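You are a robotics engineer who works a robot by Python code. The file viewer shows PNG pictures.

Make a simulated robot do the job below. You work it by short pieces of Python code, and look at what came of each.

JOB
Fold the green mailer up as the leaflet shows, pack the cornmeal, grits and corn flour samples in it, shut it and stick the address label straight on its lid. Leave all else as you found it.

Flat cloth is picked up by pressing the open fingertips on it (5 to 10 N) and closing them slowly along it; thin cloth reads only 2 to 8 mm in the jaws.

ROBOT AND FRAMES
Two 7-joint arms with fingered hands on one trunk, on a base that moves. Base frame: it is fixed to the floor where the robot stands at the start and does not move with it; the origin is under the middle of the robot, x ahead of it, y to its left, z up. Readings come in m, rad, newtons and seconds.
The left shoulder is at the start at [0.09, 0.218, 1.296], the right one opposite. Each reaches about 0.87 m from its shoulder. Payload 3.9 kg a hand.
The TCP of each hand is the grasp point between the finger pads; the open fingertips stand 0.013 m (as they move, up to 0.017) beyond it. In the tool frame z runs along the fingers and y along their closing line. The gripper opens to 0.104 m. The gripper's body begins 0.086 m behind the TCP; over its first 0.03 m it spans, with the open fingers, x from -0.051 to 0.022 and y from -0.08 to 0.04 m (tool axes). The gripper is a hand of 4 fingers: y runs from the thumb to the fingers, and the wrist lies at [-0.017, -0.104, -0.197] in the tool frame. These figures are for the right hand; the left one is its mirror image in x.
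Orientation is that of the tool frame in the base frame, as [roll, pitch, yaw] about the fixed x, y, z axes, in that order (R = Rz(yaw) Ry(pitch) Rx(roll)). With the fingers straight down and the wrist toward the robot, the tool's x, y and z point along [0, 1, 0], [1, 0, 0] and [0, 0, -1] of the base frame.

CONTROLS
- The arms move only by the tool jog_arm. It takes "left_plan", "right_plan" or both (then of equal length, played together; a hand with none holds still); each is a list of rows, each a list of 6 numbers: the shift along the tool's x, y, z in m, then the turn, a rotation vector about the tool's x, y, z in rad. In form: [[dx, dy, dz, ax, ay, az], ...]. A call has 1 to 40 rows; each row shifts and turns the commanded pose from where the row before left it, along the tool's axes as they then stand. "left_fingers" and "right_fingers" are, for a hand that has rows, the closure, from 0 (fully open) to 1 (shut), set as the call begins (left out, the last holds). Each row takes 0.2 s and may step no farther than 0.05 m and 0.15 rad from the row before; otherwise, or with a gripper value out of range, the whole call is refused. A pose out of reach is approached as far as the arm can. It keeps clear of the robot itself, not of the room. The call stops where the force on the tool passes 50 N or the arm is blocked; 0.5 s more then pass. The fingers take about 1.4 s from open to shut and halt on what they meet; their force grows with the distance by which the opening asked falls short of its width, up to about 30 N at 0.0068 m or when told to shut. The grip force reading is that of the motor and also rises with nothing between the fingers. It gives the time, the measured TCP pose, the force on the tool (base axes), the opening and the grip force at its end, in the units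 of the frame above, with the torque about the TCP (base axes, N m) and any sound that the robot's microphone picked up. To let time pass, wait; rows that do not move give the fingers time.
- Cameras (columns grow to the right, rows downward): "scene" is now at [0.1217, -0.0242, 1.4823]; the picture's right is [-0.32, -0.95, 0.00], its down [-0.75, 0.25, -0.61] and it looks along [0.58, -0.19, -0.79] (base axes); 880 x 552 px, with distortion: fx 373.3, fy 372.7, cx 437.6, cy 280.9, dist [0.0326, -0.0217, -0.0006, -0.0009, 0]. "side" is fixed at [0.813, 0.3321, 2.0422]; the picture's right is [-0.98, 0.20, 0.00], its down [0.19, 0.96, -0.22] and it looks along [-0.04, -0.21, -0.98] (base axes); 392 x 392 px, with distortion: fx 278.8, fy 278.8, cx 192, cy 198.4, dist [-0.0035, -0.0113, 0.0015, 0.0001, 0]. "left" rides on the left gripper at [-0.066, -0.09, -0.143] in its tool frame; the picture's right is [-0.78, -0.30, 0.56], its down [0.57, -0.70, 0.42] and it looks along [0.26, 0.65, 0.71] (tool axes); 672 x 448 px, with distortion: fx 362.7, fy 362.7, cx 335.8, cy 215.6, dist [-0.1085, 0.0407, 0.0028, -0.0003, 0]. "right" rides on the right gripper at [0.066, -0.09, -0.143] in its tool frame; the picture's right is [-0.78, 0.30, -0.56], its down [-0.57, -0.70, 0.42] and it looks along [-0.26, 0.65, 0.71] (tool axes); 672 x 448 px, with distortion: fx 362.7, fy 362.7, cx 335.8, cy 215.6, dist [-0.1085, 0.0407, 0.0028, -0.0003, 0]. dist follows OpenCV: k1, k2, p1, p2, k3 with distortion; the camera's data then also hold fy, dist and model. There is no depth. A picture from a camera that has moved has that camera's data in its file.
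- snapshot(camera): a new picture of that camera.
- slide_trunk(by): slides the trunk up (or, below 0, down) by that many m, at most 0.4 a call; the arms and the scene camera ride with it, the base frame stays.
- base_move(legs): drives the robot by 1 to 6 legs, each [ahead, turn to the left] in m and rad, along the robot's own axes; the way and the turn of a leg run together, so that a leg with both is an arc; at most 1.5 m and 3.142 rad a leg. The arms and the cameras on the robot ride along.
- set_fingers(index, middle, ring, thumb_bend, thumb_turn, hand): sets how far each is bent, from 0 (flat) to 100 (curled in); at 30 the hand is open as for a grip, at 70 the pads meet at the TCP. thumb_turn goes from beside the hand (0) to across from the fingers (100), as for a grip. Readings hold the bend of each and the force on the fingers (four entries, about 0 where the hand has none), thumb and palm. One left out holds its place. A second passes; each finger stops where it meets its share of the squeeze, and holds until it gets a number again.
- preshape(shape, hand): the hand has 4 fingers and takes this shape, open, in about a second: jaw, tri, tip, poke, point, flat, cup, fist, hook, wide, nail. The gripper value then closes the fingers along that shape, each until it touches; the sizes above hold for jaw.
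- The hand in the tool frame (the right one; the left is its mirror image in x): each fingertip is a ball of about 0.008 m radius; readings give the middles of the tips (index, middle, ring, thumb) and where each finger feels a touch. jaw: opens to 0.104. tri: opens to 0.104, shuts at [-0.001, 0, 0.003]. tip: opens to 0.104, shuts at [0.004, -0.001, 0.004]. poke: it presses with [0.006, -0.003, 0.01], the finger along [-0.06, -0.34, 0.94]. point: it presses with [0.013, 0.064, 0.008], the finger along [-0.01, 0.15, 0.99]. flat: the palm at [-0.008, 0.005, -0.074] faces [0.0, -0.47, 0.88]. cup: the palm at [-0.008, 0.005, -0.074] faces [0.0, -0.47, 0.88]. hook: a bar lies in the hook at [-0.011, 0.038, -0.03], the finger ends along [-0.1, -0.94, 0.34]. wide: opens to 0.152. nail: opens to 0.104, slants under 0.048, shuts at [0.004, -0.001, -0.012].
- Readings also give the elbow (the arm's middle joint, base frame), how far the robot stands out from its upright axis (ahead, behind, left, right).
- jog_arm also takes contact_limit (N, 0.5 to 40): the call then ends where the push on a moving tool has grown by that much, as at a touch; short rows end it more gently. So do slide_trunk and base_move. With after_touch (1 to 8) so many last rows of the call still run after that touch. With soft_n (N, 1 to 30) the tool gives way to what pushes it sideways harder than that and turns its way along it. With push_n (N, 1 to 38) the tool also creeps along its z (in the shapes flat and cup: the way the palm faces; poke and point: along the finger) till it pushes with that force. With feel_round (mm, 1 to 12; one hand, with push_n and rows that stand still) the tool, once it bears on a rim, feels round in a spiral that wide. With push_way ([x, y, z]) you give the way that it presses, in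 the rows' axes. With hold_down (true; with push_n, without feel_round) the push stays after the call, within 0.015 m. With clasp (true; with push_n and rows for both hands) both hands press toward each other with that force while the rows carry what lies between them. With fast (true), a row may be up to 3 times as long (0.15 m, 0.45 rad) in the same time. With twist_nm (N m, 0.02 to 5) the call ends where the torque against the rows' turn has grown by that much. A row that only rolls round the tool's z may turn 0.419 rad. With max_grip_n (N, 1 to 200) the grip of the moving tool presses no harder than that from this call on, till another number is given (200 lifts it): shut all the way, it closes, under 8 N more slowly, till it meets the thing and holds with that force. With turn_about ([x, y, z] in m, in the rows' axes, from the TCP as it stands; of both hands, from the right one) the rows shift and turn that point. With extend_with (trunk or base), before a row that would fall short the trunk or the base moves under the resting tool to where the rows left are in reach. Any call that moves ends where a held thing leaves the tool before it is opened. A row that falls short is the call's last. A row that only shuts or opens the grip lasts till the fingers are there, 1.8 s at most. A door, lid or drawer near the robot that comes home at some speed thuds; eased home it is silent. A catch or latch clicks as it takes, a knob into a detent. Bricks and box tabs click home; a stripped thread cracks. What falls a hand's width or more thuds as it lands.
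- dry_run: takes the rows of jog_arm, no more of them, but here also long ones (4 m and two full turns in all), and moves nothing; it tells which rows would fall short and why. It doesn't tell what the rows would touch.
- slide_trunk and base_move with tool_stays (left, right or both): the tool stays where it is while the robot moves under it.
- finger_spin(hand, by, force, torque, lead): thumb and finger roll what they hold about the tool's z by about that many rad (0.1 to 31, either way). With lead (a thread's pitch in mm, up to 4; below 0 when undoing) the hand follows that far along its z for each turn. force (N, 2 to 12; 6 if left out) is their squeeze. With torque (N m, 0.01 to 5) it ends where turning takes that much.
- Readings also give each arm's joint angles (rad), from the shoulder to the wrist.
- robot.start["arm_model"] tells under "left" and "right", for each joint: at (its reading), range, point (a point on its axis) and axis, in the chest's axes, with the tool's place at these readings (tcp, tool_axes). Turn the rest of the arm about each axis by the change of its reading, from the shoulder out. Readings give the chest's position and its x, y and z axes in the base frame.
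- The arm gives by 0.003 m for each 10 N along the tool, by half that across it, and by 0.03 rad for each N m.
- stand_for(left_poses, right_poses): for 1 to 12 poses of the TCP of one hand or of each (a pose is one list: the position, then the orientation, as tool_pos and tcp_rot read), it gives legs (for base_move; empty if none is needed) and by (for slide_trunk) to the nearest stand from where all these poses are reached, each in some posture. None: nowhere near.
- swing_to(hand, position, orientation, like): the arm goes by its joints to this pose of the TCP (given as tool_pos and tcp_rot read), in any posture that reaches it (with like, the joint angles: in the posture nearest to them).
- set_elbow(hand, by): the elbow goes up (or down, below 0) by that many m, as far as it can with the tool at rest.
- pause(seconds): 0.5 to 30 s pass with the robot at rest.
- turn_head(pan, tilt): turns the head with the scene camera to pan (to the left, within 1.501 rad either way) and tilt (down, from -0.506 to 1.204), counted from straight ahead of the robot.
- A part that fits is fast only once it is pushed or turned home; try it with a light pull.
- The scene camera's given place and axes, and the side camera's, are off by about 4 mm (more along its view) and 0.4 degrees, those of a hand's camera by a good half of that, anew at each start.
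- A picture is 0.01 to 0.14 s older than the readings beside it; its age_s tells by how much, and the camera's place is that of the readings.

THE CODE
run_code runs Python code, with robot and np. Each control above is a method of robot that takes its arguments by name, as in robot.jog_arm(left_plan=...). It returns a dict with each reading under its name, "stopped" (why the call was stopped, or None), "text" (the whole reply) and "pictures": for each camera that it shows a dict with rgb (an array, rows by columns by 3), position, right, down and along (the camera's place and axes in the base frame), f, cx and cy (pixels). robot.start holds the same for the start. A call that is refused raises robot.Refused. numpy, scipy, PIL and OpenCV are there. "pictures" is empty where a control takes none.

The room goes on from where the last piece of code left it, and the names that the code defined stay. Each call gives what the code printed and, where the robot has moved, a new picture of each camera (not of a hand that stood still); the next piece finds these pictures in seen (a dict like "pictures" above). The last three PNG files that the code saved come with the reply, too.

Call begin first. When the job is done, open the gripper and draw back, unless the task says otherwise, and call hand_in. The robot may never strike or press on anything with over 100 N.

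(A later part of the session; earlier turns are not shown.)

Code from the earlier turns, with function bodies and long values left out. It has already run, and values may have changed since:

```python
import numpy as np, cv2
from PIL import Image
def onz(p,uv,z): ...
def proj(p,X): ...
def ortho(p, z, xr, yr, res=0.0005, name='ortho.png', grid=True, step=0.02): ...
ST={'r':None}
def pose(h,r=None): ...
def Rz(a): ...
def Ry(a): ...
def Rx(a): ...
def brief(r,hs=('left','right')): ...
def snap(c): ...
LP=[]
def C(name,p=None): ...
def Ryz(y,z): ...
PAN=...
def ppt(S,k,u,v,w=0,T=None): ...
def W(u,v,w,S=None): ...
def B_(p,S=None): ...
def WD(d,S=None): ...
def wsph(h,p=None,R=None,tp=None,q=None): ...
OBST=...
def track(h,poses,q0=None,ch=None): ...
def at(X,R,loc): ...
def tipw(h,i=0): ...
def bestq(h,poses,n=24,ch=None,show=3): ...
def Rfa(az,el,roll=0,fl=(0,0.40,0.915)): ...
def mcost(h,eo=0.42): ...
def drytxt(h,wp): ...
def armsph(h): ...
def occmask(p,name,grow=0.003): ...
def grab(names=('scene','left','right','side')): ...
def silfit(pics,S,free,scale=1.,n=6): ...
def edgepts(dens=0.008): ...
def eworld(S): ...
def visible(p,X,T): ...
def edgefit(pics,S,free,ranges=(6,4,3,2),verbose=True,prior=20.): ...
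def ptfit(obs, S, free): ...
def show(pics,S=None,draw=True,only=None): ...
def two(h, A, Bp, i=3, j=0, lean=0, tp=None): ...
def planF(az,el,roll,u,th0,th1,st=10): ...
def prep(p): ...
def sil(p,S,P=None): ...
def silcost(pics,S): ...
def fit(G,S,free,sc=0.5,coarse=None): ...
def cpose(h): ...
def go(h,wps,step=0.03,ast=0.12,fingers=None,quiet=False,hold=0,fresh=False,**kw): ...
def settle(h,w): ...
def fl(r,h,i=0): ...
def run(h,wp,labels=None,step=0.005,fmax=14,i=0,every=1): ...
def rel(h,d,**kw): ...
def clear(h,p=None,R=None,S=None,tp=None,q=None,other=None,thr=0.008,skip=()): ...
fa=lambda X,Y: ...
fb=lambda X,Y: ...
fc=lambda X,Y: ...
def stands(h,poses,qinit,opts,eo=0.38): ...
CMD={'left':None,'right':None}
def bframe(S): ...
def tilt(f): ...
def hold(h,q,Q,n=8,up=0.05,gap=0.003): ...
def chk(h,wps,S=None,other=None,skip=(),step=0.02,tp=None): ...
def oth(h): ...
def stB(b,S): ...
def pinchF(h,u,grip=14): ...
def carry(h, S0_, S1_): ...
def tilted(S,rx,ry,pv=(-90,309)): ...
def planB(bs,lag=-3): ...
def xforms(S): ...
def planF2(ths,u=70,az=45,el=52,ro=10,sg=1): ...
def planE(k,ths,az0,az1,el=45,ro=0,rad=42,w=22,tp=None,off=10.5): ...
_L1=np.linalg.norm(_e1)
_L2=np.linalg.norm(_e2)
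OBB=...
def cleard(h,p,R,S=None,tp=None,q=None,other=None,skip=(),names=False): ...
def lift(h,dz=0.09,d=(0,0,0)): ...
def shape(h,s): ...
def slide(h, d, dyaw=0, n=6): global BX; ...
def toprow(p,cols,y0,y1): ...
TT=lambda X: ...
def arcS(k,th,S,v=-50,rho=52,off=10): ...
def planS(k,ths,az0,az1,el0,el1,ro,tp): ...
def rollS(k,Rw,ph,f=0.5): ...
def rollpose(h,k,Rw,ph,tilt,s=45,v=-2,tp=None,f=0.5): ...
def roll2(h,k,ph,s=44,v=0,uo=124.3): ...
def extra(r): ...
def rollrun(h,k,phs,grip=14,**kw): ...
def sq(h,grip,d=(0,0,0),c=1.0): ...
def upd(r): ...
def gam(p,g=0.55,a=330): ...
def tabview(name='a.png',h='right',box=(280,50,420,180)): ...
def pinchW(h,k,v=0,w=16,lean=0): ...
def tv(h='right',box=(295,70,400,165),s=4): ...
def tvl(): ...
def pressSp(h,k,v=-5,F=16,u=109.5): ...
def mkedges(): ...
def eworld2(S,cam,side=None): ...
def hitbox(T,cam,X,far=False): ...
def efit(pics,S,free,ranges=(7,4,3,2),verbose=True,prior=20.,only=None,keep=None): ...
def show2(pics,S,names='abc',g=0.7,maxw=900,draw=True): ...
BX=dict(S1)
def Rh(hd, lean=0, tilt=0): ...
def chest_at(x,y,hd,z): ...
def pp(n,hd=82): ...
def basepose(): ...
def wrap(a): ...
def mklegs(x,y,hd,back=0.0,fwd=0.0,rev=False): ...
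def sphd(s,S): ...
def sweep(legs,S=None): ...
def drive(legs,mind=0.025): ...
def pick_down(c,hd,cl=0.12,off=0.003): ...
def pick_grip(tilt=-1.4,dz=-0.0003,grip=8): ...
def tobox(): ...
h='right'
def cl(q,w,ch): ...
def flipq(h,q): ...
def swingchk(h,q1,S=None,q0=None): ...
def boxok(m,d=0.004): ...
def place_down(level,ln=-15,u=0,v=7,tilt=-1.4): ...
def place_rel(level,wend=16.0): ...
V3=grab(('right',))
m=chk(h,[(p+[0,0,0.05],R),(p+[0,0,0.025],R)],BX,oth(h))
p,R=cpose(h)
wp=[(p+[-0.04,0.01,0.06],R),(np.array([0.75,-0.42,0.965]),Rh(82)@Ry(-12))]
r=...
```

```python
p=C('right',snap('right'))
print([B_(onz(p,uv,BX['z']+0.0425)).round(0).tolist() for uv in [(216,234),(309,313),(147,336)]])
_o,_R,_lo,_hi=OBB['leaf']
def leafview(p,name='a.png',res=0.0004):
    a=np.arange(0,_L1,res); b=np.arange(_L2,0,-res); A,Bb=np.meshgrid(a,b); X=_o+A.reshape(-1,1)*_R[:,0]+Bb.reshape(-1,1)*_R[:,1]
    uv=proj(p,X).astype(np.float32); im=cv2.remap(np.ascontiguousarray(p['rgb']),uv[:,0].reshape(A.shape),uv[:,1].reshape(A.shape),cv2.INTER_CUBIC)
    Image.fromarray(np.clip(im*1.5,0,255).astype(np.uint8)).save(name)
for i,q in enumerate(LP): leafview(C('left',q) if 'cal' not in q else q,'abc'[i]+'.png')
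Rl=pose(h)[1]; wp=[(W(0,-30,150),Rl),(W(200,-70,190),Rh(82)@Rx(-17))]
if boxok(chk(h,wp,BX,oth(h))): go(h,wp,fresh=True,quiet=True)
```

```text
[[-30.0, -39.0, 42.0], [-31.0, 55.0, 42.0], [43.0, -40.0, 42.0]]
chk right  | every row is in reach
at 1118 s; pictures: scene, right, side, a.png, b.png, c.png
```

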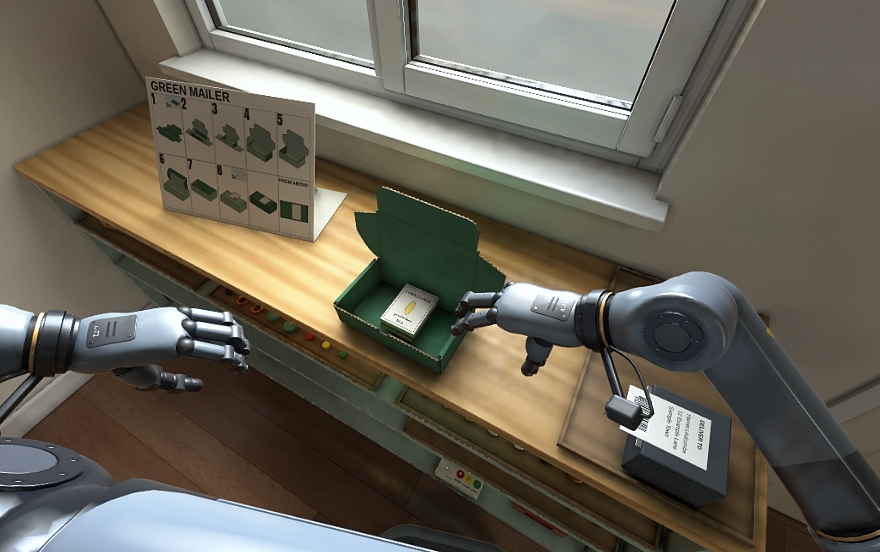

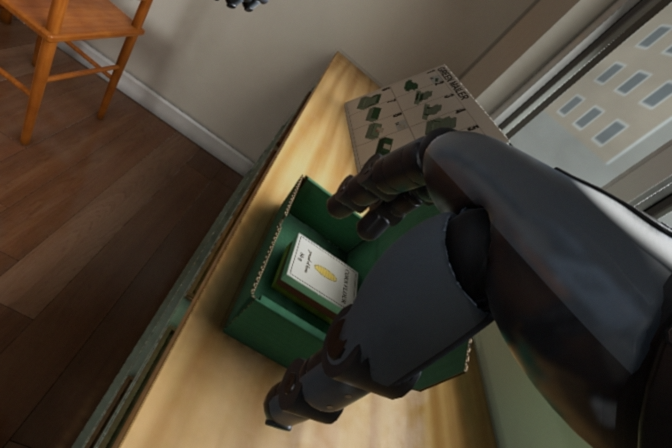

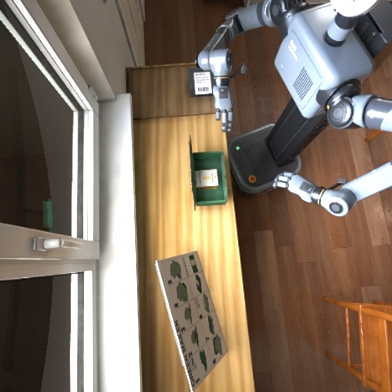

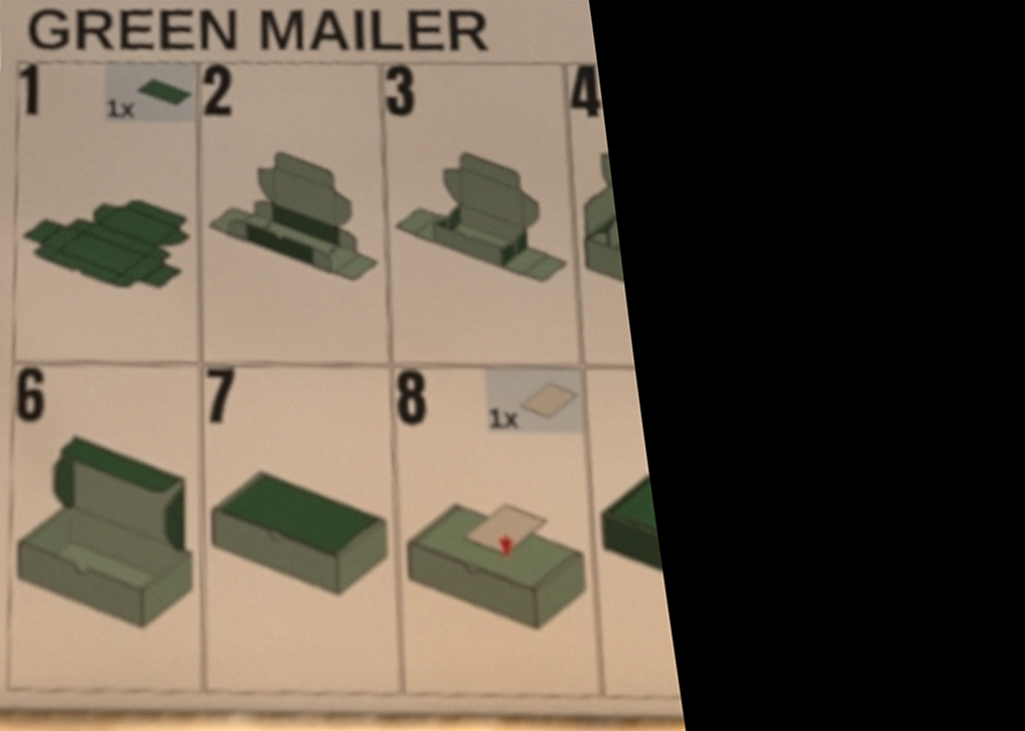

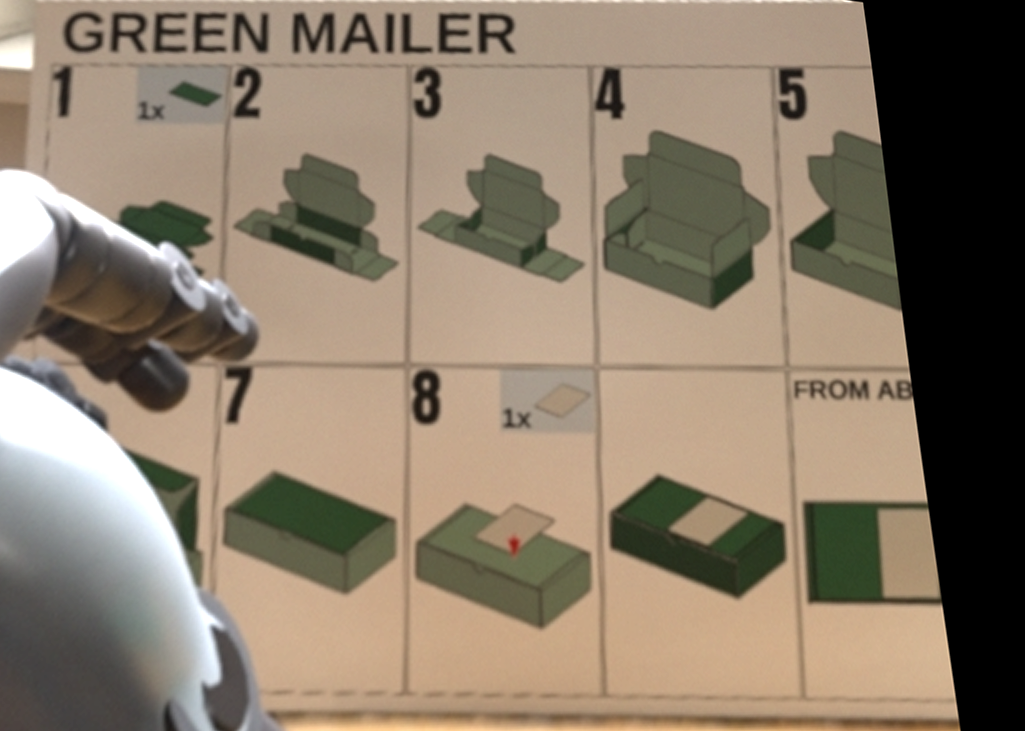

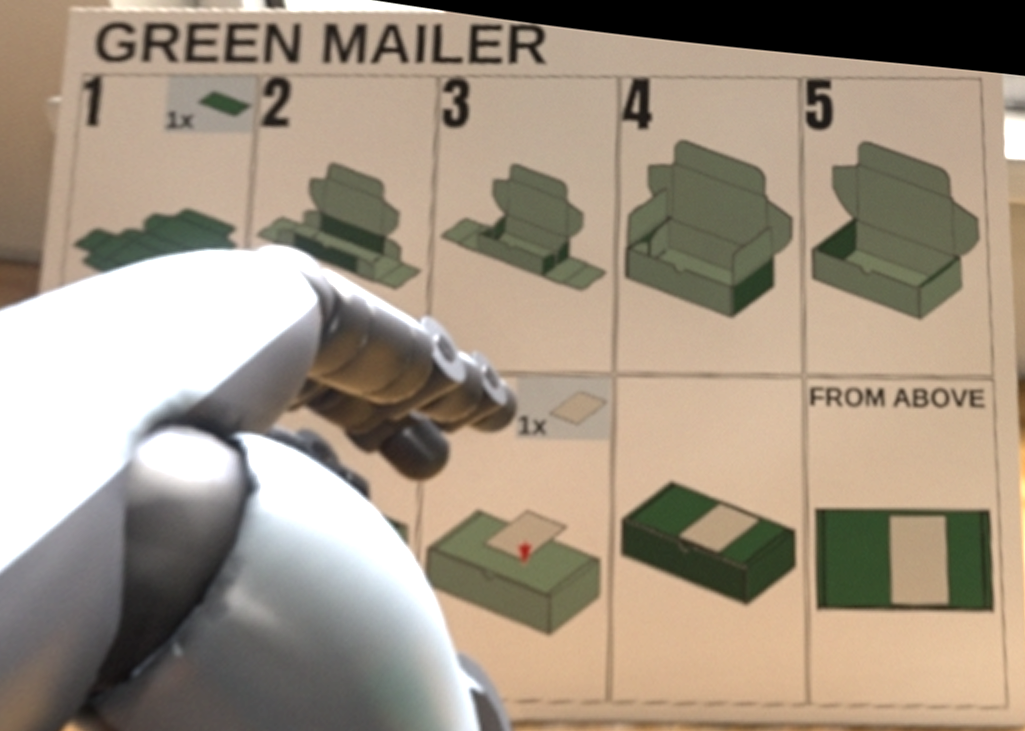

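```python
OBST.pop('smp',None)
r=upd(robot.slide_trunk(by=0.10)); CMD['left']=CMD['right']=None
tg=W(0,-500,0); print(tg)
L=mklegs(tg[0],tg[1],-8.1,back=0.12,fwd=0.08); print(L)
if sweep(L)>0.025: r=drive(L); upd(robot.turn_head(pan=0,tilt=0.9)); brief(ST['r'])
```

```text
[0.1713 0.0659 0.8033]
[[-0.12, 0.0], [0.0, 1.3384661288145656], [0.3521438776247563, 0.0], [0.0, -1.6678377982261063], [0.08, 0.0]]
sweep {'BASE': 77} end [0.171 0.066] -8.1
sweep {'BASE': 77} end [0.171 0.066] -8.1
drive None [0.1604, 0.0617, -0.123]
t 1132.5 stopped: None
 left pos [0.4669, 0.3576, 1.0945] rot [2.842, 0.008, 0.47] F [-0.2, -0.9, -0.4] T [-0.02, -0.01, -0.02] gap 0.0465 ff [0.1, 0.0, 0.1, 0.1, 0.0, 0.0]
 right pos [0.536, 0.0068, 1.0949] rot [2.848, 0.0, 2.692] F [-0.1, -0.3, -0.2] T [0.03, -0.01, -0.01] gap 0.0905 ff [0.1, 0.1, 0.0, 0.0, 0.0, 0.0]
at 1133 s; pictures: scene, right, left, side
```

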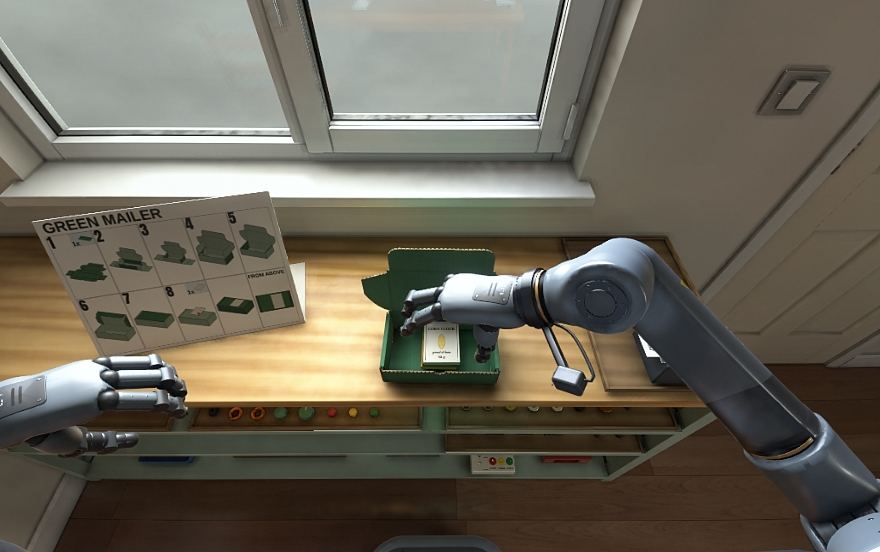

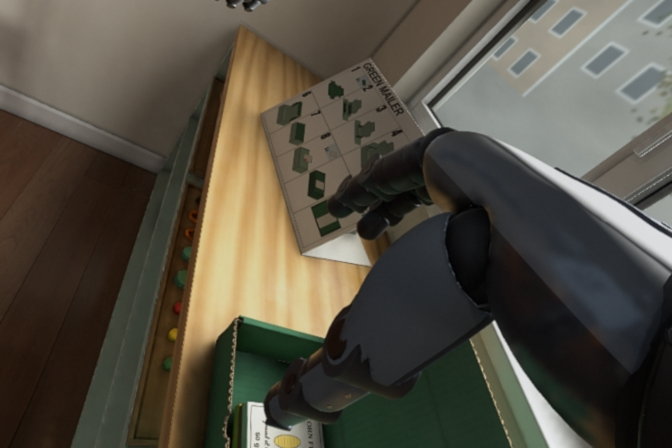

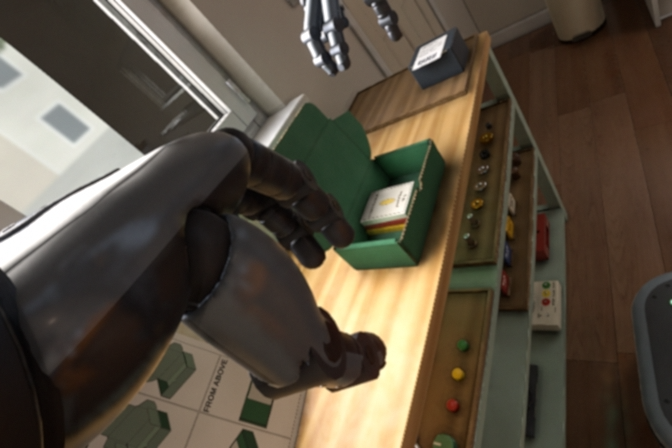

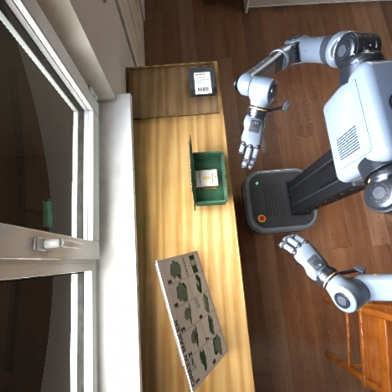

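```python
src='''
def LP_(u,d,n,S=None): return ppt(S or BX,'lid',u,128+d,n)
def LD(v,S=None): return xforms(S or BX)['lid'][0]@np.array(v,float)
def minbox(m,keys=None): return min(v[0] for k,v in m.items() if k in PAN and (keys is None or k in keys))
def evalp(h,poses,Ss=None,q0=None,tp=None,other=None,skip=(),ch=None):
    t=track(h,poses,q0,ch); m={}
    for i,(w,a) in enumerate(zip(poses,t)):
        for k,(d,n) in cleard(h,*w,(Ss[i] if Ss else BX),tp=tp,q=a[0] if (a[1]<0.01 and ch is None) else None,other=other,skip=skip,names=True).items():
            if d<m.get(k,(9,))[0]: m[k]=(d,n,i)
    print('  ',' '.join('%s/%s@%d:%.0f'%(k,n,i,d*1000) for k,(d,n,i) in m.items() if d<(0.010 if k in PAN else 0.03)),'| err %.3f margin %.2f'%(max(a[1] for a in t),min(a[2] for a in t)),t[0][0].round(2),t[-1][0].round(2))
    return t
'''
open('lib11.py','w').write(src); exec(src)
p,R=pose('right'); go('right',[(W(150,-90,290),Rh(82)@Rx(-15))],fresh=True,quiet=True)
TPT=shape('right','point'); print(TPT, ST['r']['right_bend'])
G=grab(); S=efit(G,BX,['x','y','yaw','B','lid','T'],ranges=(4,2)); BX=dict(S)
FP=(-0.01,0.15,0.99)
def tuckpush(T,u=-60,s=46,az=92,el=62,roll=0,S=None):
    S=dict(S or BX,T=T); return at(ppt(S,'T',u,252+s,-9.5),Rfa(az,el,roll,FP),TPT[0]),S
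Ts=[0,20,40,60,75,90]
HL=at(LP_(-92,95,0),Ryz(LD([0,0,-1]),LD([1,0,0])),(0,0,0.004))
tpc=np.array([[-0.007,0.009,0.004],[0.011,0.009,0.004],[0.03,0.009,0],[0,-0.009,0.003]])
print('left'); qL=bestq('left',[HL],n=10); evalp('left',[HL],q0=qL,tp=tpc); evalp('left',[HL],tp=tpc)
oL=wsph('left',*HL,tp=tpc,q=qL)
for az,el,ro in [(92,62,0),(100,55,0),(90,55,-10),(90,55,10),(90,70,0)]:
    a=[tuckpush(T,az=az,el=el,roll=ro) for T in Ts]; print(az,el,ro); evalp('right',[x[0] for x in a],[x[1] for x in a],other=oL,skip=('idxT',))
```

```text
[[ 0.0131  0.0629  0.0006]
 [-0.0113 -0.0066 -0.0566]
 [-0.0301 -0.0101 -0.0616]
 [ 0.0181  0.0307 -0.0272]] [30.0, 100.0, 100.0, 100.0, 87.0]
x=0.6662(0.1) y=-0.0046(0.1) yaw=-8.0(0.1) B=85.7(0.5) lid=-1.0(0.7) T=4.1(0.7) | n [277, 231, 69, 142] med 0.32
left
  bestq 0.54 [ 0.65  0.86 -1.42  1.34  0.8   0.68  1.86] margin 1.14 elbow out 0.40
  bestq -0.00 [ 1.2   0.7  -2.26  0.98 -1.74 -1.1  -1.09] margin 0.31 elbow out 0.34
  bestq -0.20 [ 0.7   0.84 -1.2   1.11 -2.77 -0.72 -0.78] margin 0.09 elbow out 0.40
   lid/thT@0:-1 WL/th3@0:1 | err 0.000 margin 1.14 [ 0.65  0.86 -1.42  1.34  0.8   0.68  1.86] [ 0.65  0.86 -1.42  1.34  0.8   0.68  1.86]
   lid/thT@0:-1 WL/th3@0:1 | err 0.000 margin 1.06 [ 0.58  0.83 -1.31  1.32  0.66  0.65  1.94] [ 0.58  0.83 -1.31  1.32  0.66  0.65  1.94]
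92 62 0
   T/th2@0:-6 | err 0.000 margin 0.70 [ 0.83  0.38 -0.49  0.81 -1.46  1.31  1.64] [ 0.62  0.44 -0.51  1.1  -1.5   1.24  1.72]
100 55 0
   T/idx3@0:1 | err 0.000 margin 0.35 [ 0.99  0.26 -0.49  0.39 -1.33  1.46  1.32] [ 0.71  0.35 -0.5   0.83 -1.37  1.38  1.46]
90 55 -10
   T/thT@0:-1 | err 0.000 margin 0.58 [ 0.88  0.31 -0.46  0.62 -1.36  1.37  1.35] [ 0.64  0.38 -0.48  0.96 -1.4   1.3   1.44]
90 55 10
   T/th2@2:-11 | err 0.000 margin 0.79 [ 0.67  0.39 -0.43  0.96 -1.42  1.18  1.79] [ 0.47  0.43 -0.45  1.2  -1.46  1.12  1.83]
90 70 0
   T/th2@0:-3 | err 0.000 margin 0.71 [ 0.86  0.42 -0.54  0.91 -1.57  1.29  1.81] [ 0.66  0.49 -0.56  1.19 -1.6   1.23  1.9 ]
at 1136 s; pictures: scene, right, side
```

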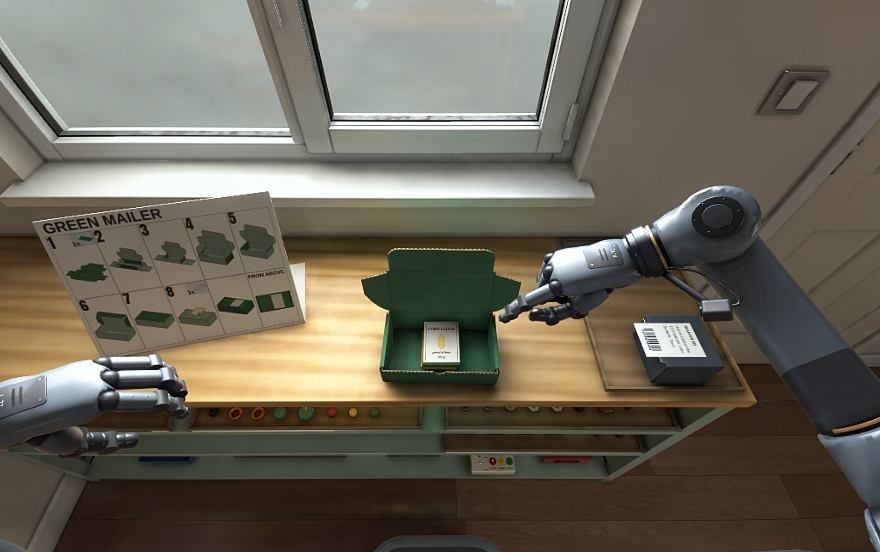

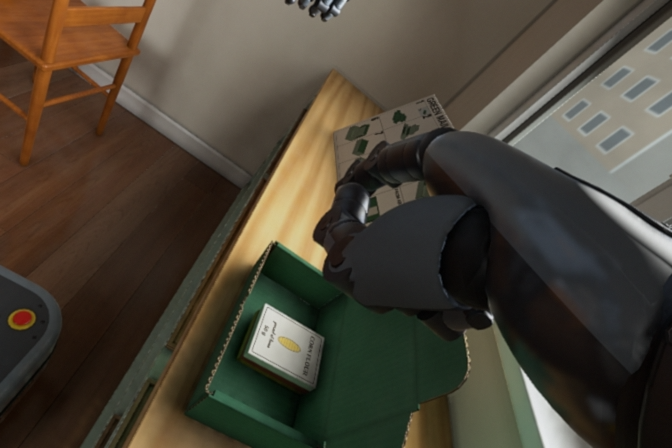

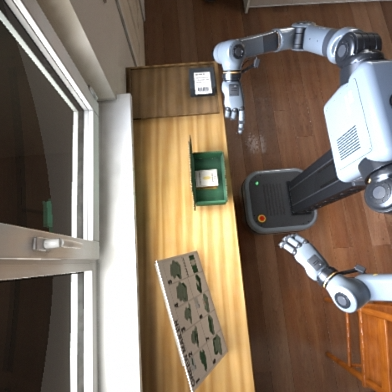

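```python
for az,el,ro in [(90,80,0),(90,80,-15),(100,75,-10),(110,70,-25),(90,88,-20),(120,80,-45)]:
    a=[tuckpush(T,az=az,el=el,roll=ro) for T in Ts]; print(az,el,ro); evalp('right',[x[0] for x in a],[x[1] for x in a],other=oL,skip=('idxT',))
```

```text
90 80 0
   T/idx3@0:-1 | err 0.000 margin 0.67 [ 0.95  0.44 -0.62  0.93 -1.67  1.34  1.95] [ 0.77  0.52 -0.64  1.22 -1.71  1.28  2.06]
90 80 -15
   T/idx3@0:-0 | err 0.000 margin 0.56 [ 1.09  0.34 -0.64  0.64 -1.62  1.44  1.6 ] [ 0.87  0.44 -0.66  1.02 -1.65  1.39  1.75]
100 75 -10
   T/idx3@0:0 | err 0.000 margin 0.36 [ 1.16  0.26 -0.63  0.4  -1.54  1.5   1.38] [ 0.9   0.39 -0.64  0.88 -1.57  1.44  1.57]
110 70 -25
   T/idx3@0:1 | err 0.043 margin 0.02 [ 1.39  0.13 -2.55  0.09  0.44  1.65  0.82] [ 1.47  0.22 -2.5   0.44  0.34  1.47  0.74]
90 88 -20
   T/idx3@0:-0 | err 0.000 margin 0.45 [ 1.22  0.27 -0.71  0.48 -1.68  1.51  1.54] [ 0.99  0.4  -0.74  0.94 -1.7   1.47  1.74]
120 80 -45
   T/idx3@0:1 | err 0.078 margin 0.02 [ 1.63  0.13 -2.55  0.35  0.18  1.62  0.48] [ 1.57  0.09 -2.55  0.35  0.12  1.6   0.49]
at 1136 s; pictures: none, as the robot has not moved
```

```python
h='left'; HL=at(LP_(-92,93,0),Ryz(LD([0,0,-1]),LD([1,0,0])),(0,0,0.004))
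pre=(HL[0]+WD([-0.095,0,0]),HL[1]); pre0=(pre[0]+WD([0,-0.12,0.05]),HL[1])
wp=[pre0,pre,HL]
m=chk(h,wp,BX,oth(h)); print({k:round(v[0]*1000) for k,v in m.items() if k!='ok' and v[0]<0.05})
if m['ok'] and minbox(m)>0.002:
    go(h,wp[:2],fresh=True,quiet=True); settle(h,pre); go(h,[HL],step=0.01,contact_limit=3); settle(h,HL)
    print(B_(np.array([tipw(h,i) for i in range(4)])).round(1),B_(LP_(-92,93,0)))
```

```text
chk left  | every row is in reach
{'lid': 20, 'WL': 13, 'T': 29, 'leaf': 34}
t 1146.1 stopped: None
 left pos [0.7585, 0.0799, 0.957] rot [-1.57, 1.476, 3.002] F [-0.7, 0.0, 1.0] T [-0.01, -0.03, -0.01] gap 0.0465 ff [0.0, 0.0, 0.1, 0.0, 0.0, 0.1]
  | left joints allow a turn about the tool's z of: [0.698, -1.047]
[[-90.5 110.8 164.7]
 [-90.8 107.4 144. ]
 [-92.9 105.5 123.3]
 [-91.8  46.7 160.8]] [-92.      77.9004 155.9197]
at 1147 s; pictures: scene, left, side
```

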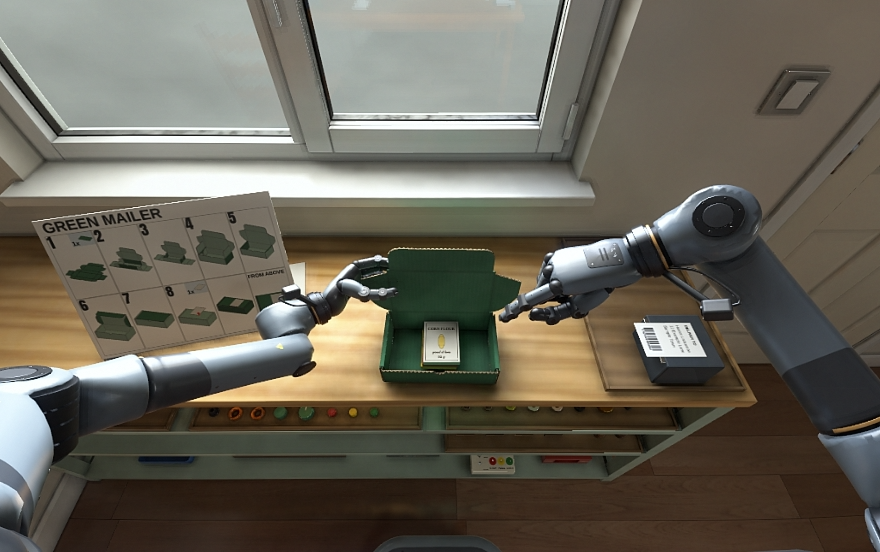

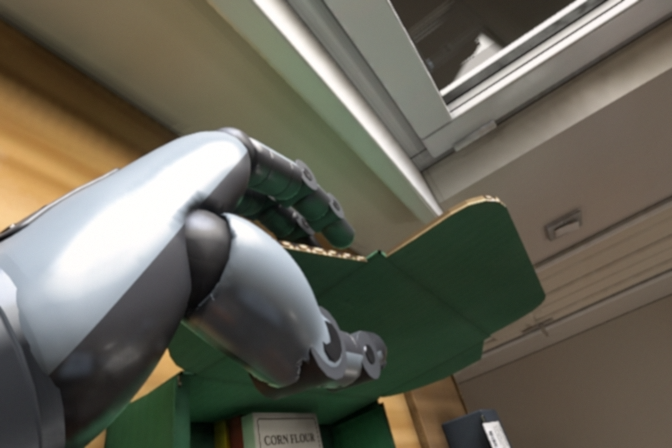

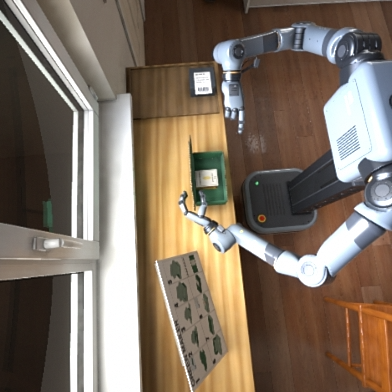

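```python
r=go('left',[cpose('left')],fingers=0.85,max_grip_n=22,hold=4,quiet=True)
r=go('left',[cpose('left')],fingers=1.0,hold=5,quiet=True); print(fl(r,'left',3),r['left_finger_gap'])
h='right'
def tp_(T,**k): return tuckpush(T,az=90,el=78,roll=-8,**k)[0]
w=tp_(BX['T']-14)
wp=[(W(60,-20,300)+(w[0]-ppt(BX,'T',-60,298,0)),w[1]),(w[0]+[0,0,0.05],w[1]),w]
m=chk(h,wp,BX,oth(h))
if m['ok'] and minbox(m)>0.004:
    go(h,wp,fresh=True,quiet=True,step=0.02); r=settle(h,w); print(fl(r,h,0))
    Ts=[0,8,16,24,32,40]
    ok=run(h,[tp_(T) for T in Ts],Ts,fmax=9); print(fl(ST['r'],'left',3))
    G=grab(); S=efit(G,dict(BX,T=30,lid=3),['x','y','yaw','lid','T'],ranges=(9,5,3)); show2(G,S)
```

```text
tip [-94.5  73.7 157.1] F [ 0.1  0.3 -0.1] ff [10.9, 5.3, 5.2, 0.0, 20.4, 0.0] touch [[-0.0077, 0.0016, 0.0033], [0.0104, 0.0003, 0.0034], [0.0294, 0.0011, 0.0009], [-0.0003, -0.0012, 0.0023]] 0.0006
chk right  | every row is in reach
tip [-60.8 101.6 230.3] F [-0.6 -0.2  0.6] ff [0.1, 0.0, 0.1, 0.0, 0.1, 0.0] touch None
0  tip [-59.   93.8 233.4] F [0.3 0.8 0.2] ff [1.2, 0.0, 0.1, 0.0, 0.0, 0.0] touch [[0.0185, 0.0619, -0.0081], None, None, None]
8  tip [-59.4  88.5 232.9] F [ 0.   1.8 -1.2] ff [2.0, 0.1, 0.1, 0.0, 0.0, 0.0] touch [[0.0189, 0.0634, -0.0065], None, None, None]
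16  tip [-57.7  81.4 234.9] F [ 1.1  2.3 -0.7] ff [2.9, 0.0, 0.1, 0.0, 0.1, 0.0] touch [[0.0191, 0.0638, -0.002], None, None, None]
24  tip [-59.8  76.2 235.6] F [0.6 3.7 1.3] ff [4.1, 0.0, 0.1, 0.0, 0.0, 0.1] touch [[0.0178, 0.0675, 0.0033], None, None, None]
32  tip [-59.9  72.  234.8] F [0.3 4.4 1.3] ff [4.8, 0.1, 0.1, 0.0, 0.0, 0.1] touch [[0.0181, 0.0677, 0.0042], None, None, None]
40  tip [-58.7  64.4 233.3] F [0.6 5.4 0.9] ff [5.7, 0.0, 0.1, 0.0, 0.0, 0.0] touch [[0.0183, 0.0688, 0.0051], None, None, None]
tip [-91.4  66.9 157.2] F [ 0.3 -5.8  0.7] ff [5.4, 3.8, 6.9, 0.0, 22.3, 0.0] touch [[-0.0067, -0.0012, 0.0025], [0.0114, 0.001, 0.0033], [0.0303, 0.0024, -0.0001], [0.0001, -0.0031, 0.0033]]
x=0.6643(0.2) y=0.0006(0.2) yaw=-11.6(0.1) lid=2.9(0.1) T=22.4(0.2) | n [243, 103, 96, 101] med 0.46
at 1160 s; pictures: scene, right, left, side, a.png, b.png, c.png
```

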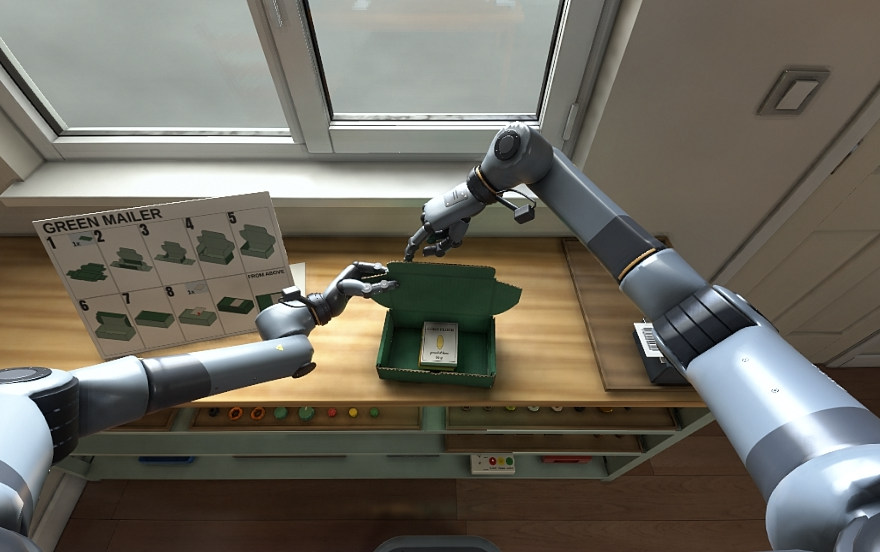

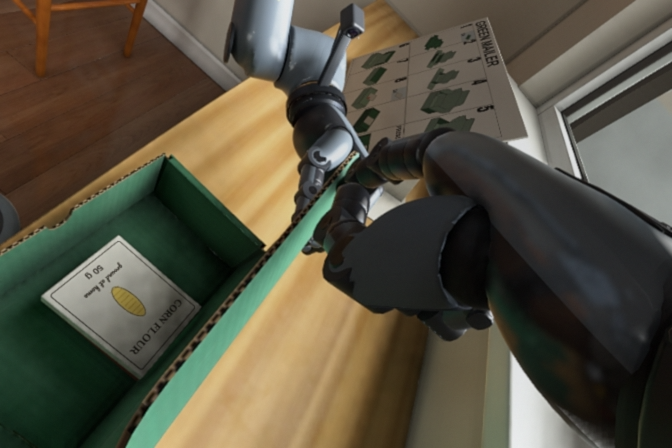

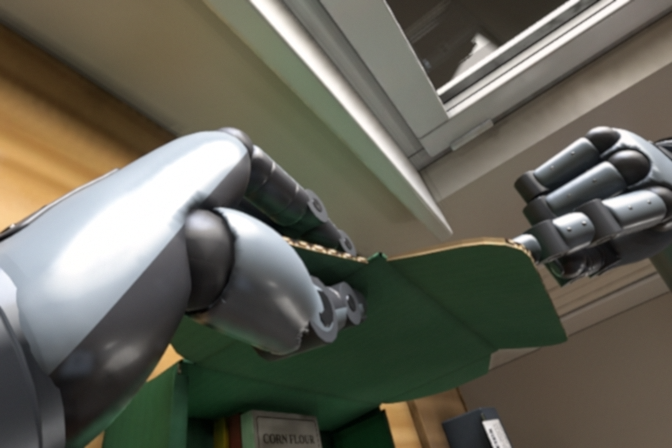

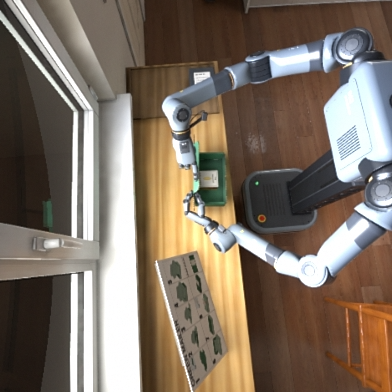

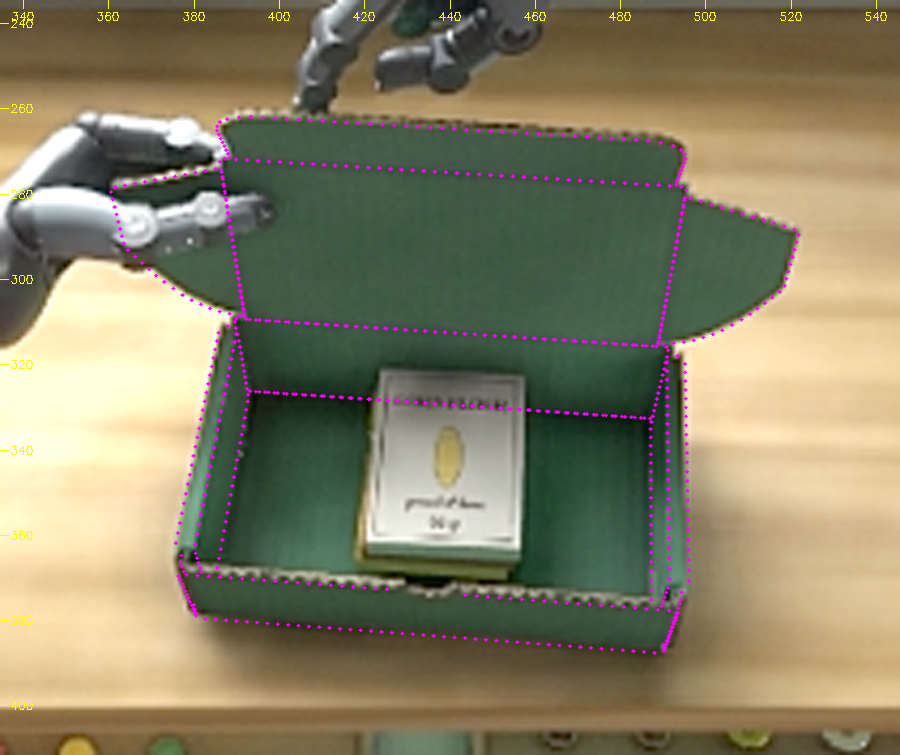

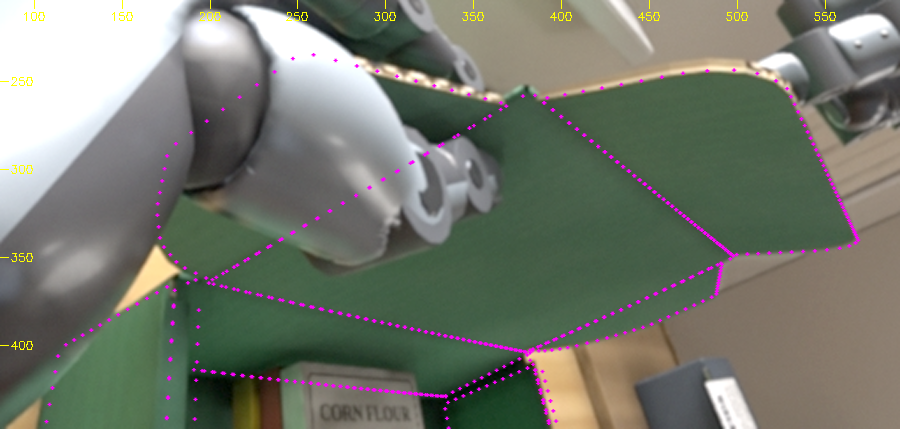

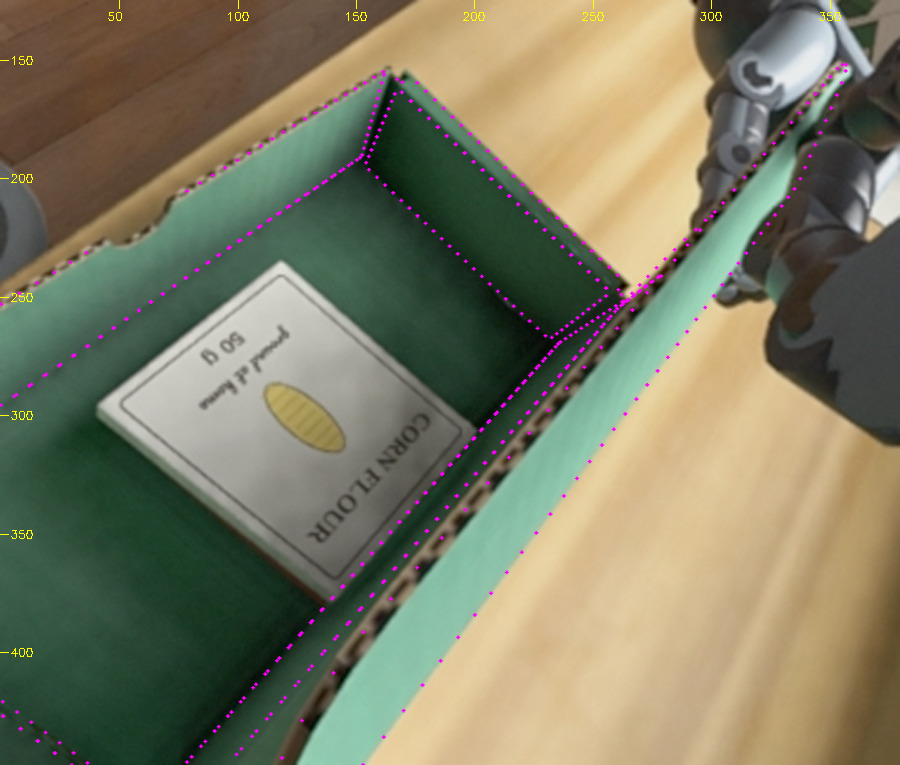

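```python
B0=dict(BX); S1=dict(S)
r=go(h,[tp_(20),tp_(0),tp_(-10)],step=0.005,quiet=True); print(fl(r,h,0))
G=grab(); S=efit(G,dict(S1,T=8,lid=0),['x','y','yaw','lid','T'],ranges=(9,5,3)); BX=dict(S)
Sx=dict(BX,lid=BX['lid']+2)
def tp_(T,u=-86,**k): return tuckpush(T,az=90,el=78,roll=-8,u=u,S=Sx,**k)[0]
m=chk(h,[tp_(BX['T']-14)],BX,oth(h)); print(m['other'])
a=[tuckpush(T,az=90,el=78,roll=-8,u=-86,S=Sx) for T in (10,40,70,95)]; evalp(h,[x[0] for x in a],[x[1] for x in a],other=oth(h),skip=('idxT',));
```

```text
tip [-60.1 102.4 231.5] F [ 0.1 -1.  -0.5] ff [0.0, 0.0, 0.0, 0.0, 0.0, 0.0] touch None
x=0.6609(0.2) y=0.0006(0.2) yaw=-9.7(0.1) lid=-4.6(0.2) T=8.4(0.6) | n [254, 93, 51, 175] med 0.37
chk right T/idxT:5 | every row is in reach
(np.float64(0.054257822852034884), np.str_('idxT'))
   T/idx3@0:1 | err 0.000 margin 0.66 [ 0.98  0.36 -0.62  0.84 -1.65  1.35  1.82] [ 0.81  0.43 -0.65  1.11 -1.69  1.29  1.92]
at 1163 s; pictures: scene, right, side
```

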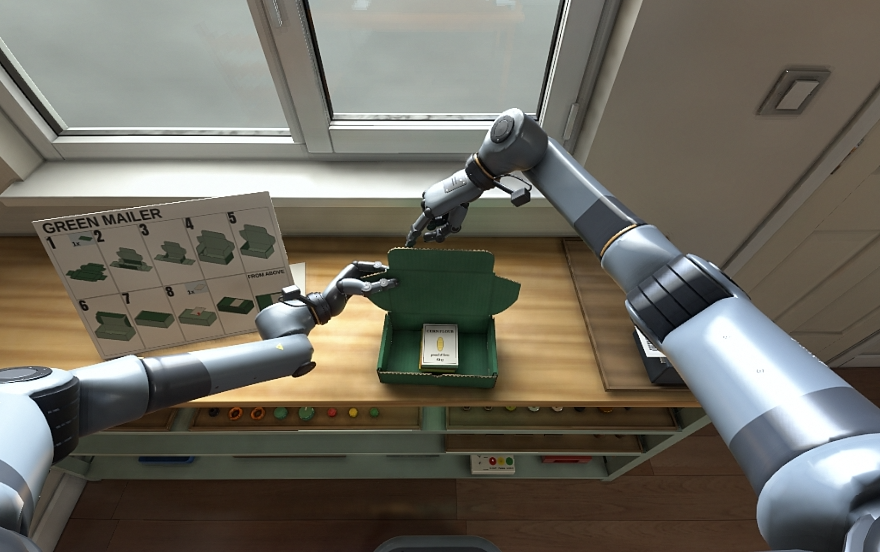

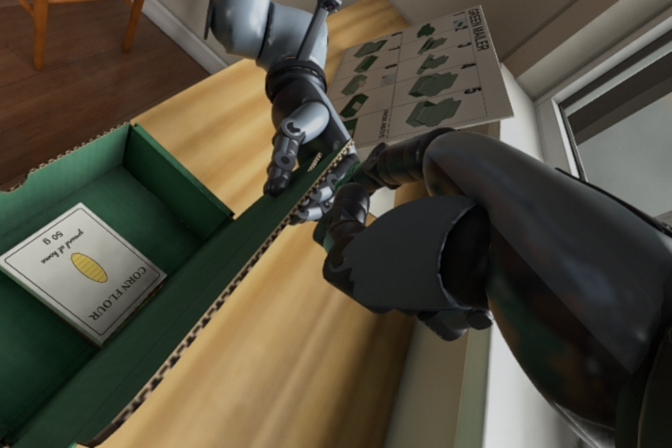

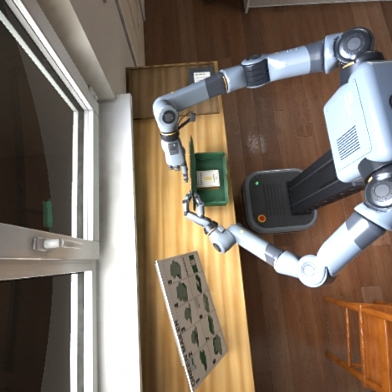

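```python
Sx=dict(BX,lid=BX['lid']+3)
go(h,[tp_(BX['T']-20)],step=0.01,quiet=True)
Ts=[5,15,25,35,45,54,62,70]
ok=run(h,[tp_(T) for T in Ts],Ts,fmax=9); print(fl(ST['r'],'left',3))
G=grab(); S=efit(G,dict(S1,T=58,lid=1,yaw=-10),['x','y','yaw','lid','T'],ranges=(12,7,4,3)); show2(G,S)
```

```text
5  tip [-84.1  92.8 234.4] F [-0.8  2.2 -0.1] ff [1.8, 0.0, 0.1, 0.0, 0.0, 0.0] touch [[0.0201, 0.0633, -0.0036], None, None, None]
15  tip [-85.2  83.9 235. ] F [-1.1  3.1 -1.6] ff [2.9, 0.0, 0.0, 0.0, 0.0, 0.0] touch [[0.0189, 0.0654, 0.0022], None, None, None]
25  tip [-83.7  77.6 235.6] F [-0.3  5.3 -1.1] ff [3.6, 0.1, 0.0, 0.1, 0.1, 0.1] touch [[0.0178, 0.067, 0.0051], None, None, None]
35  tip [-84.2  70.2 233.7] F [0.8 5.3 0. ] ff [5.2, 0.0, 0.1, 0.1, 0.1, 0.0] touch [[0.0185, 0.0679, 0.0051], None, None, None]
45  tip [-84.4  62.6 232. ] F [1.7 6.5 2.2] ff [5.8, 0.1, 0.1, 0.0, 0.0, 0.0] touch [[0.0184, 0.0695, 0.006], None, None, None]
54  tip [-85.3  56.5 228.6] F [1.4 5.3 2.2] ff [5.6, 0.1, 0.1, 0.0, 0.0, 0.0] touch [[0.0177, 0.07, 0.0043], None, None, None]
62  tip [-86.2  49.6 227.2] F [0.9 4.5 1.9] ff [5.1, 0.1, 0.1, 0.0, 0.1, 0.0] touch [[0.0179, 0.0701, 0.0048], None, None, None]
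70  tip [-87.6  45.1 221.6] F [0.  3.6 3.3] ff [4.7, 0.0, 0.0, 0.1, 0.1, 0.0] touch [[0.0178, 0.0695, 0.0052], None, None, None]
tip [-90.6  72.2 157.1] F [-0.2 -5.7  0.5] ff [6.8, 6.0, 3.0, 0.1, 21.8, 0.1] touch [[-0.0073, 0.0002, 0.0035], [0.0109, 0.0014, 0.0036], [0.0302, 0.0017, -0.0013], [-0.0001, -0.0023, 0.0027]]
x=0.6655(0.2) y=0.0003(0.2) yaw=-11.1(0.1) lid=2.2(0.1) T=54.3(0.2) | n [236, 96, 64, 105] med 0.28
at 1171 s; pictures: scene, right, side, a.png, b.png, c.png
```

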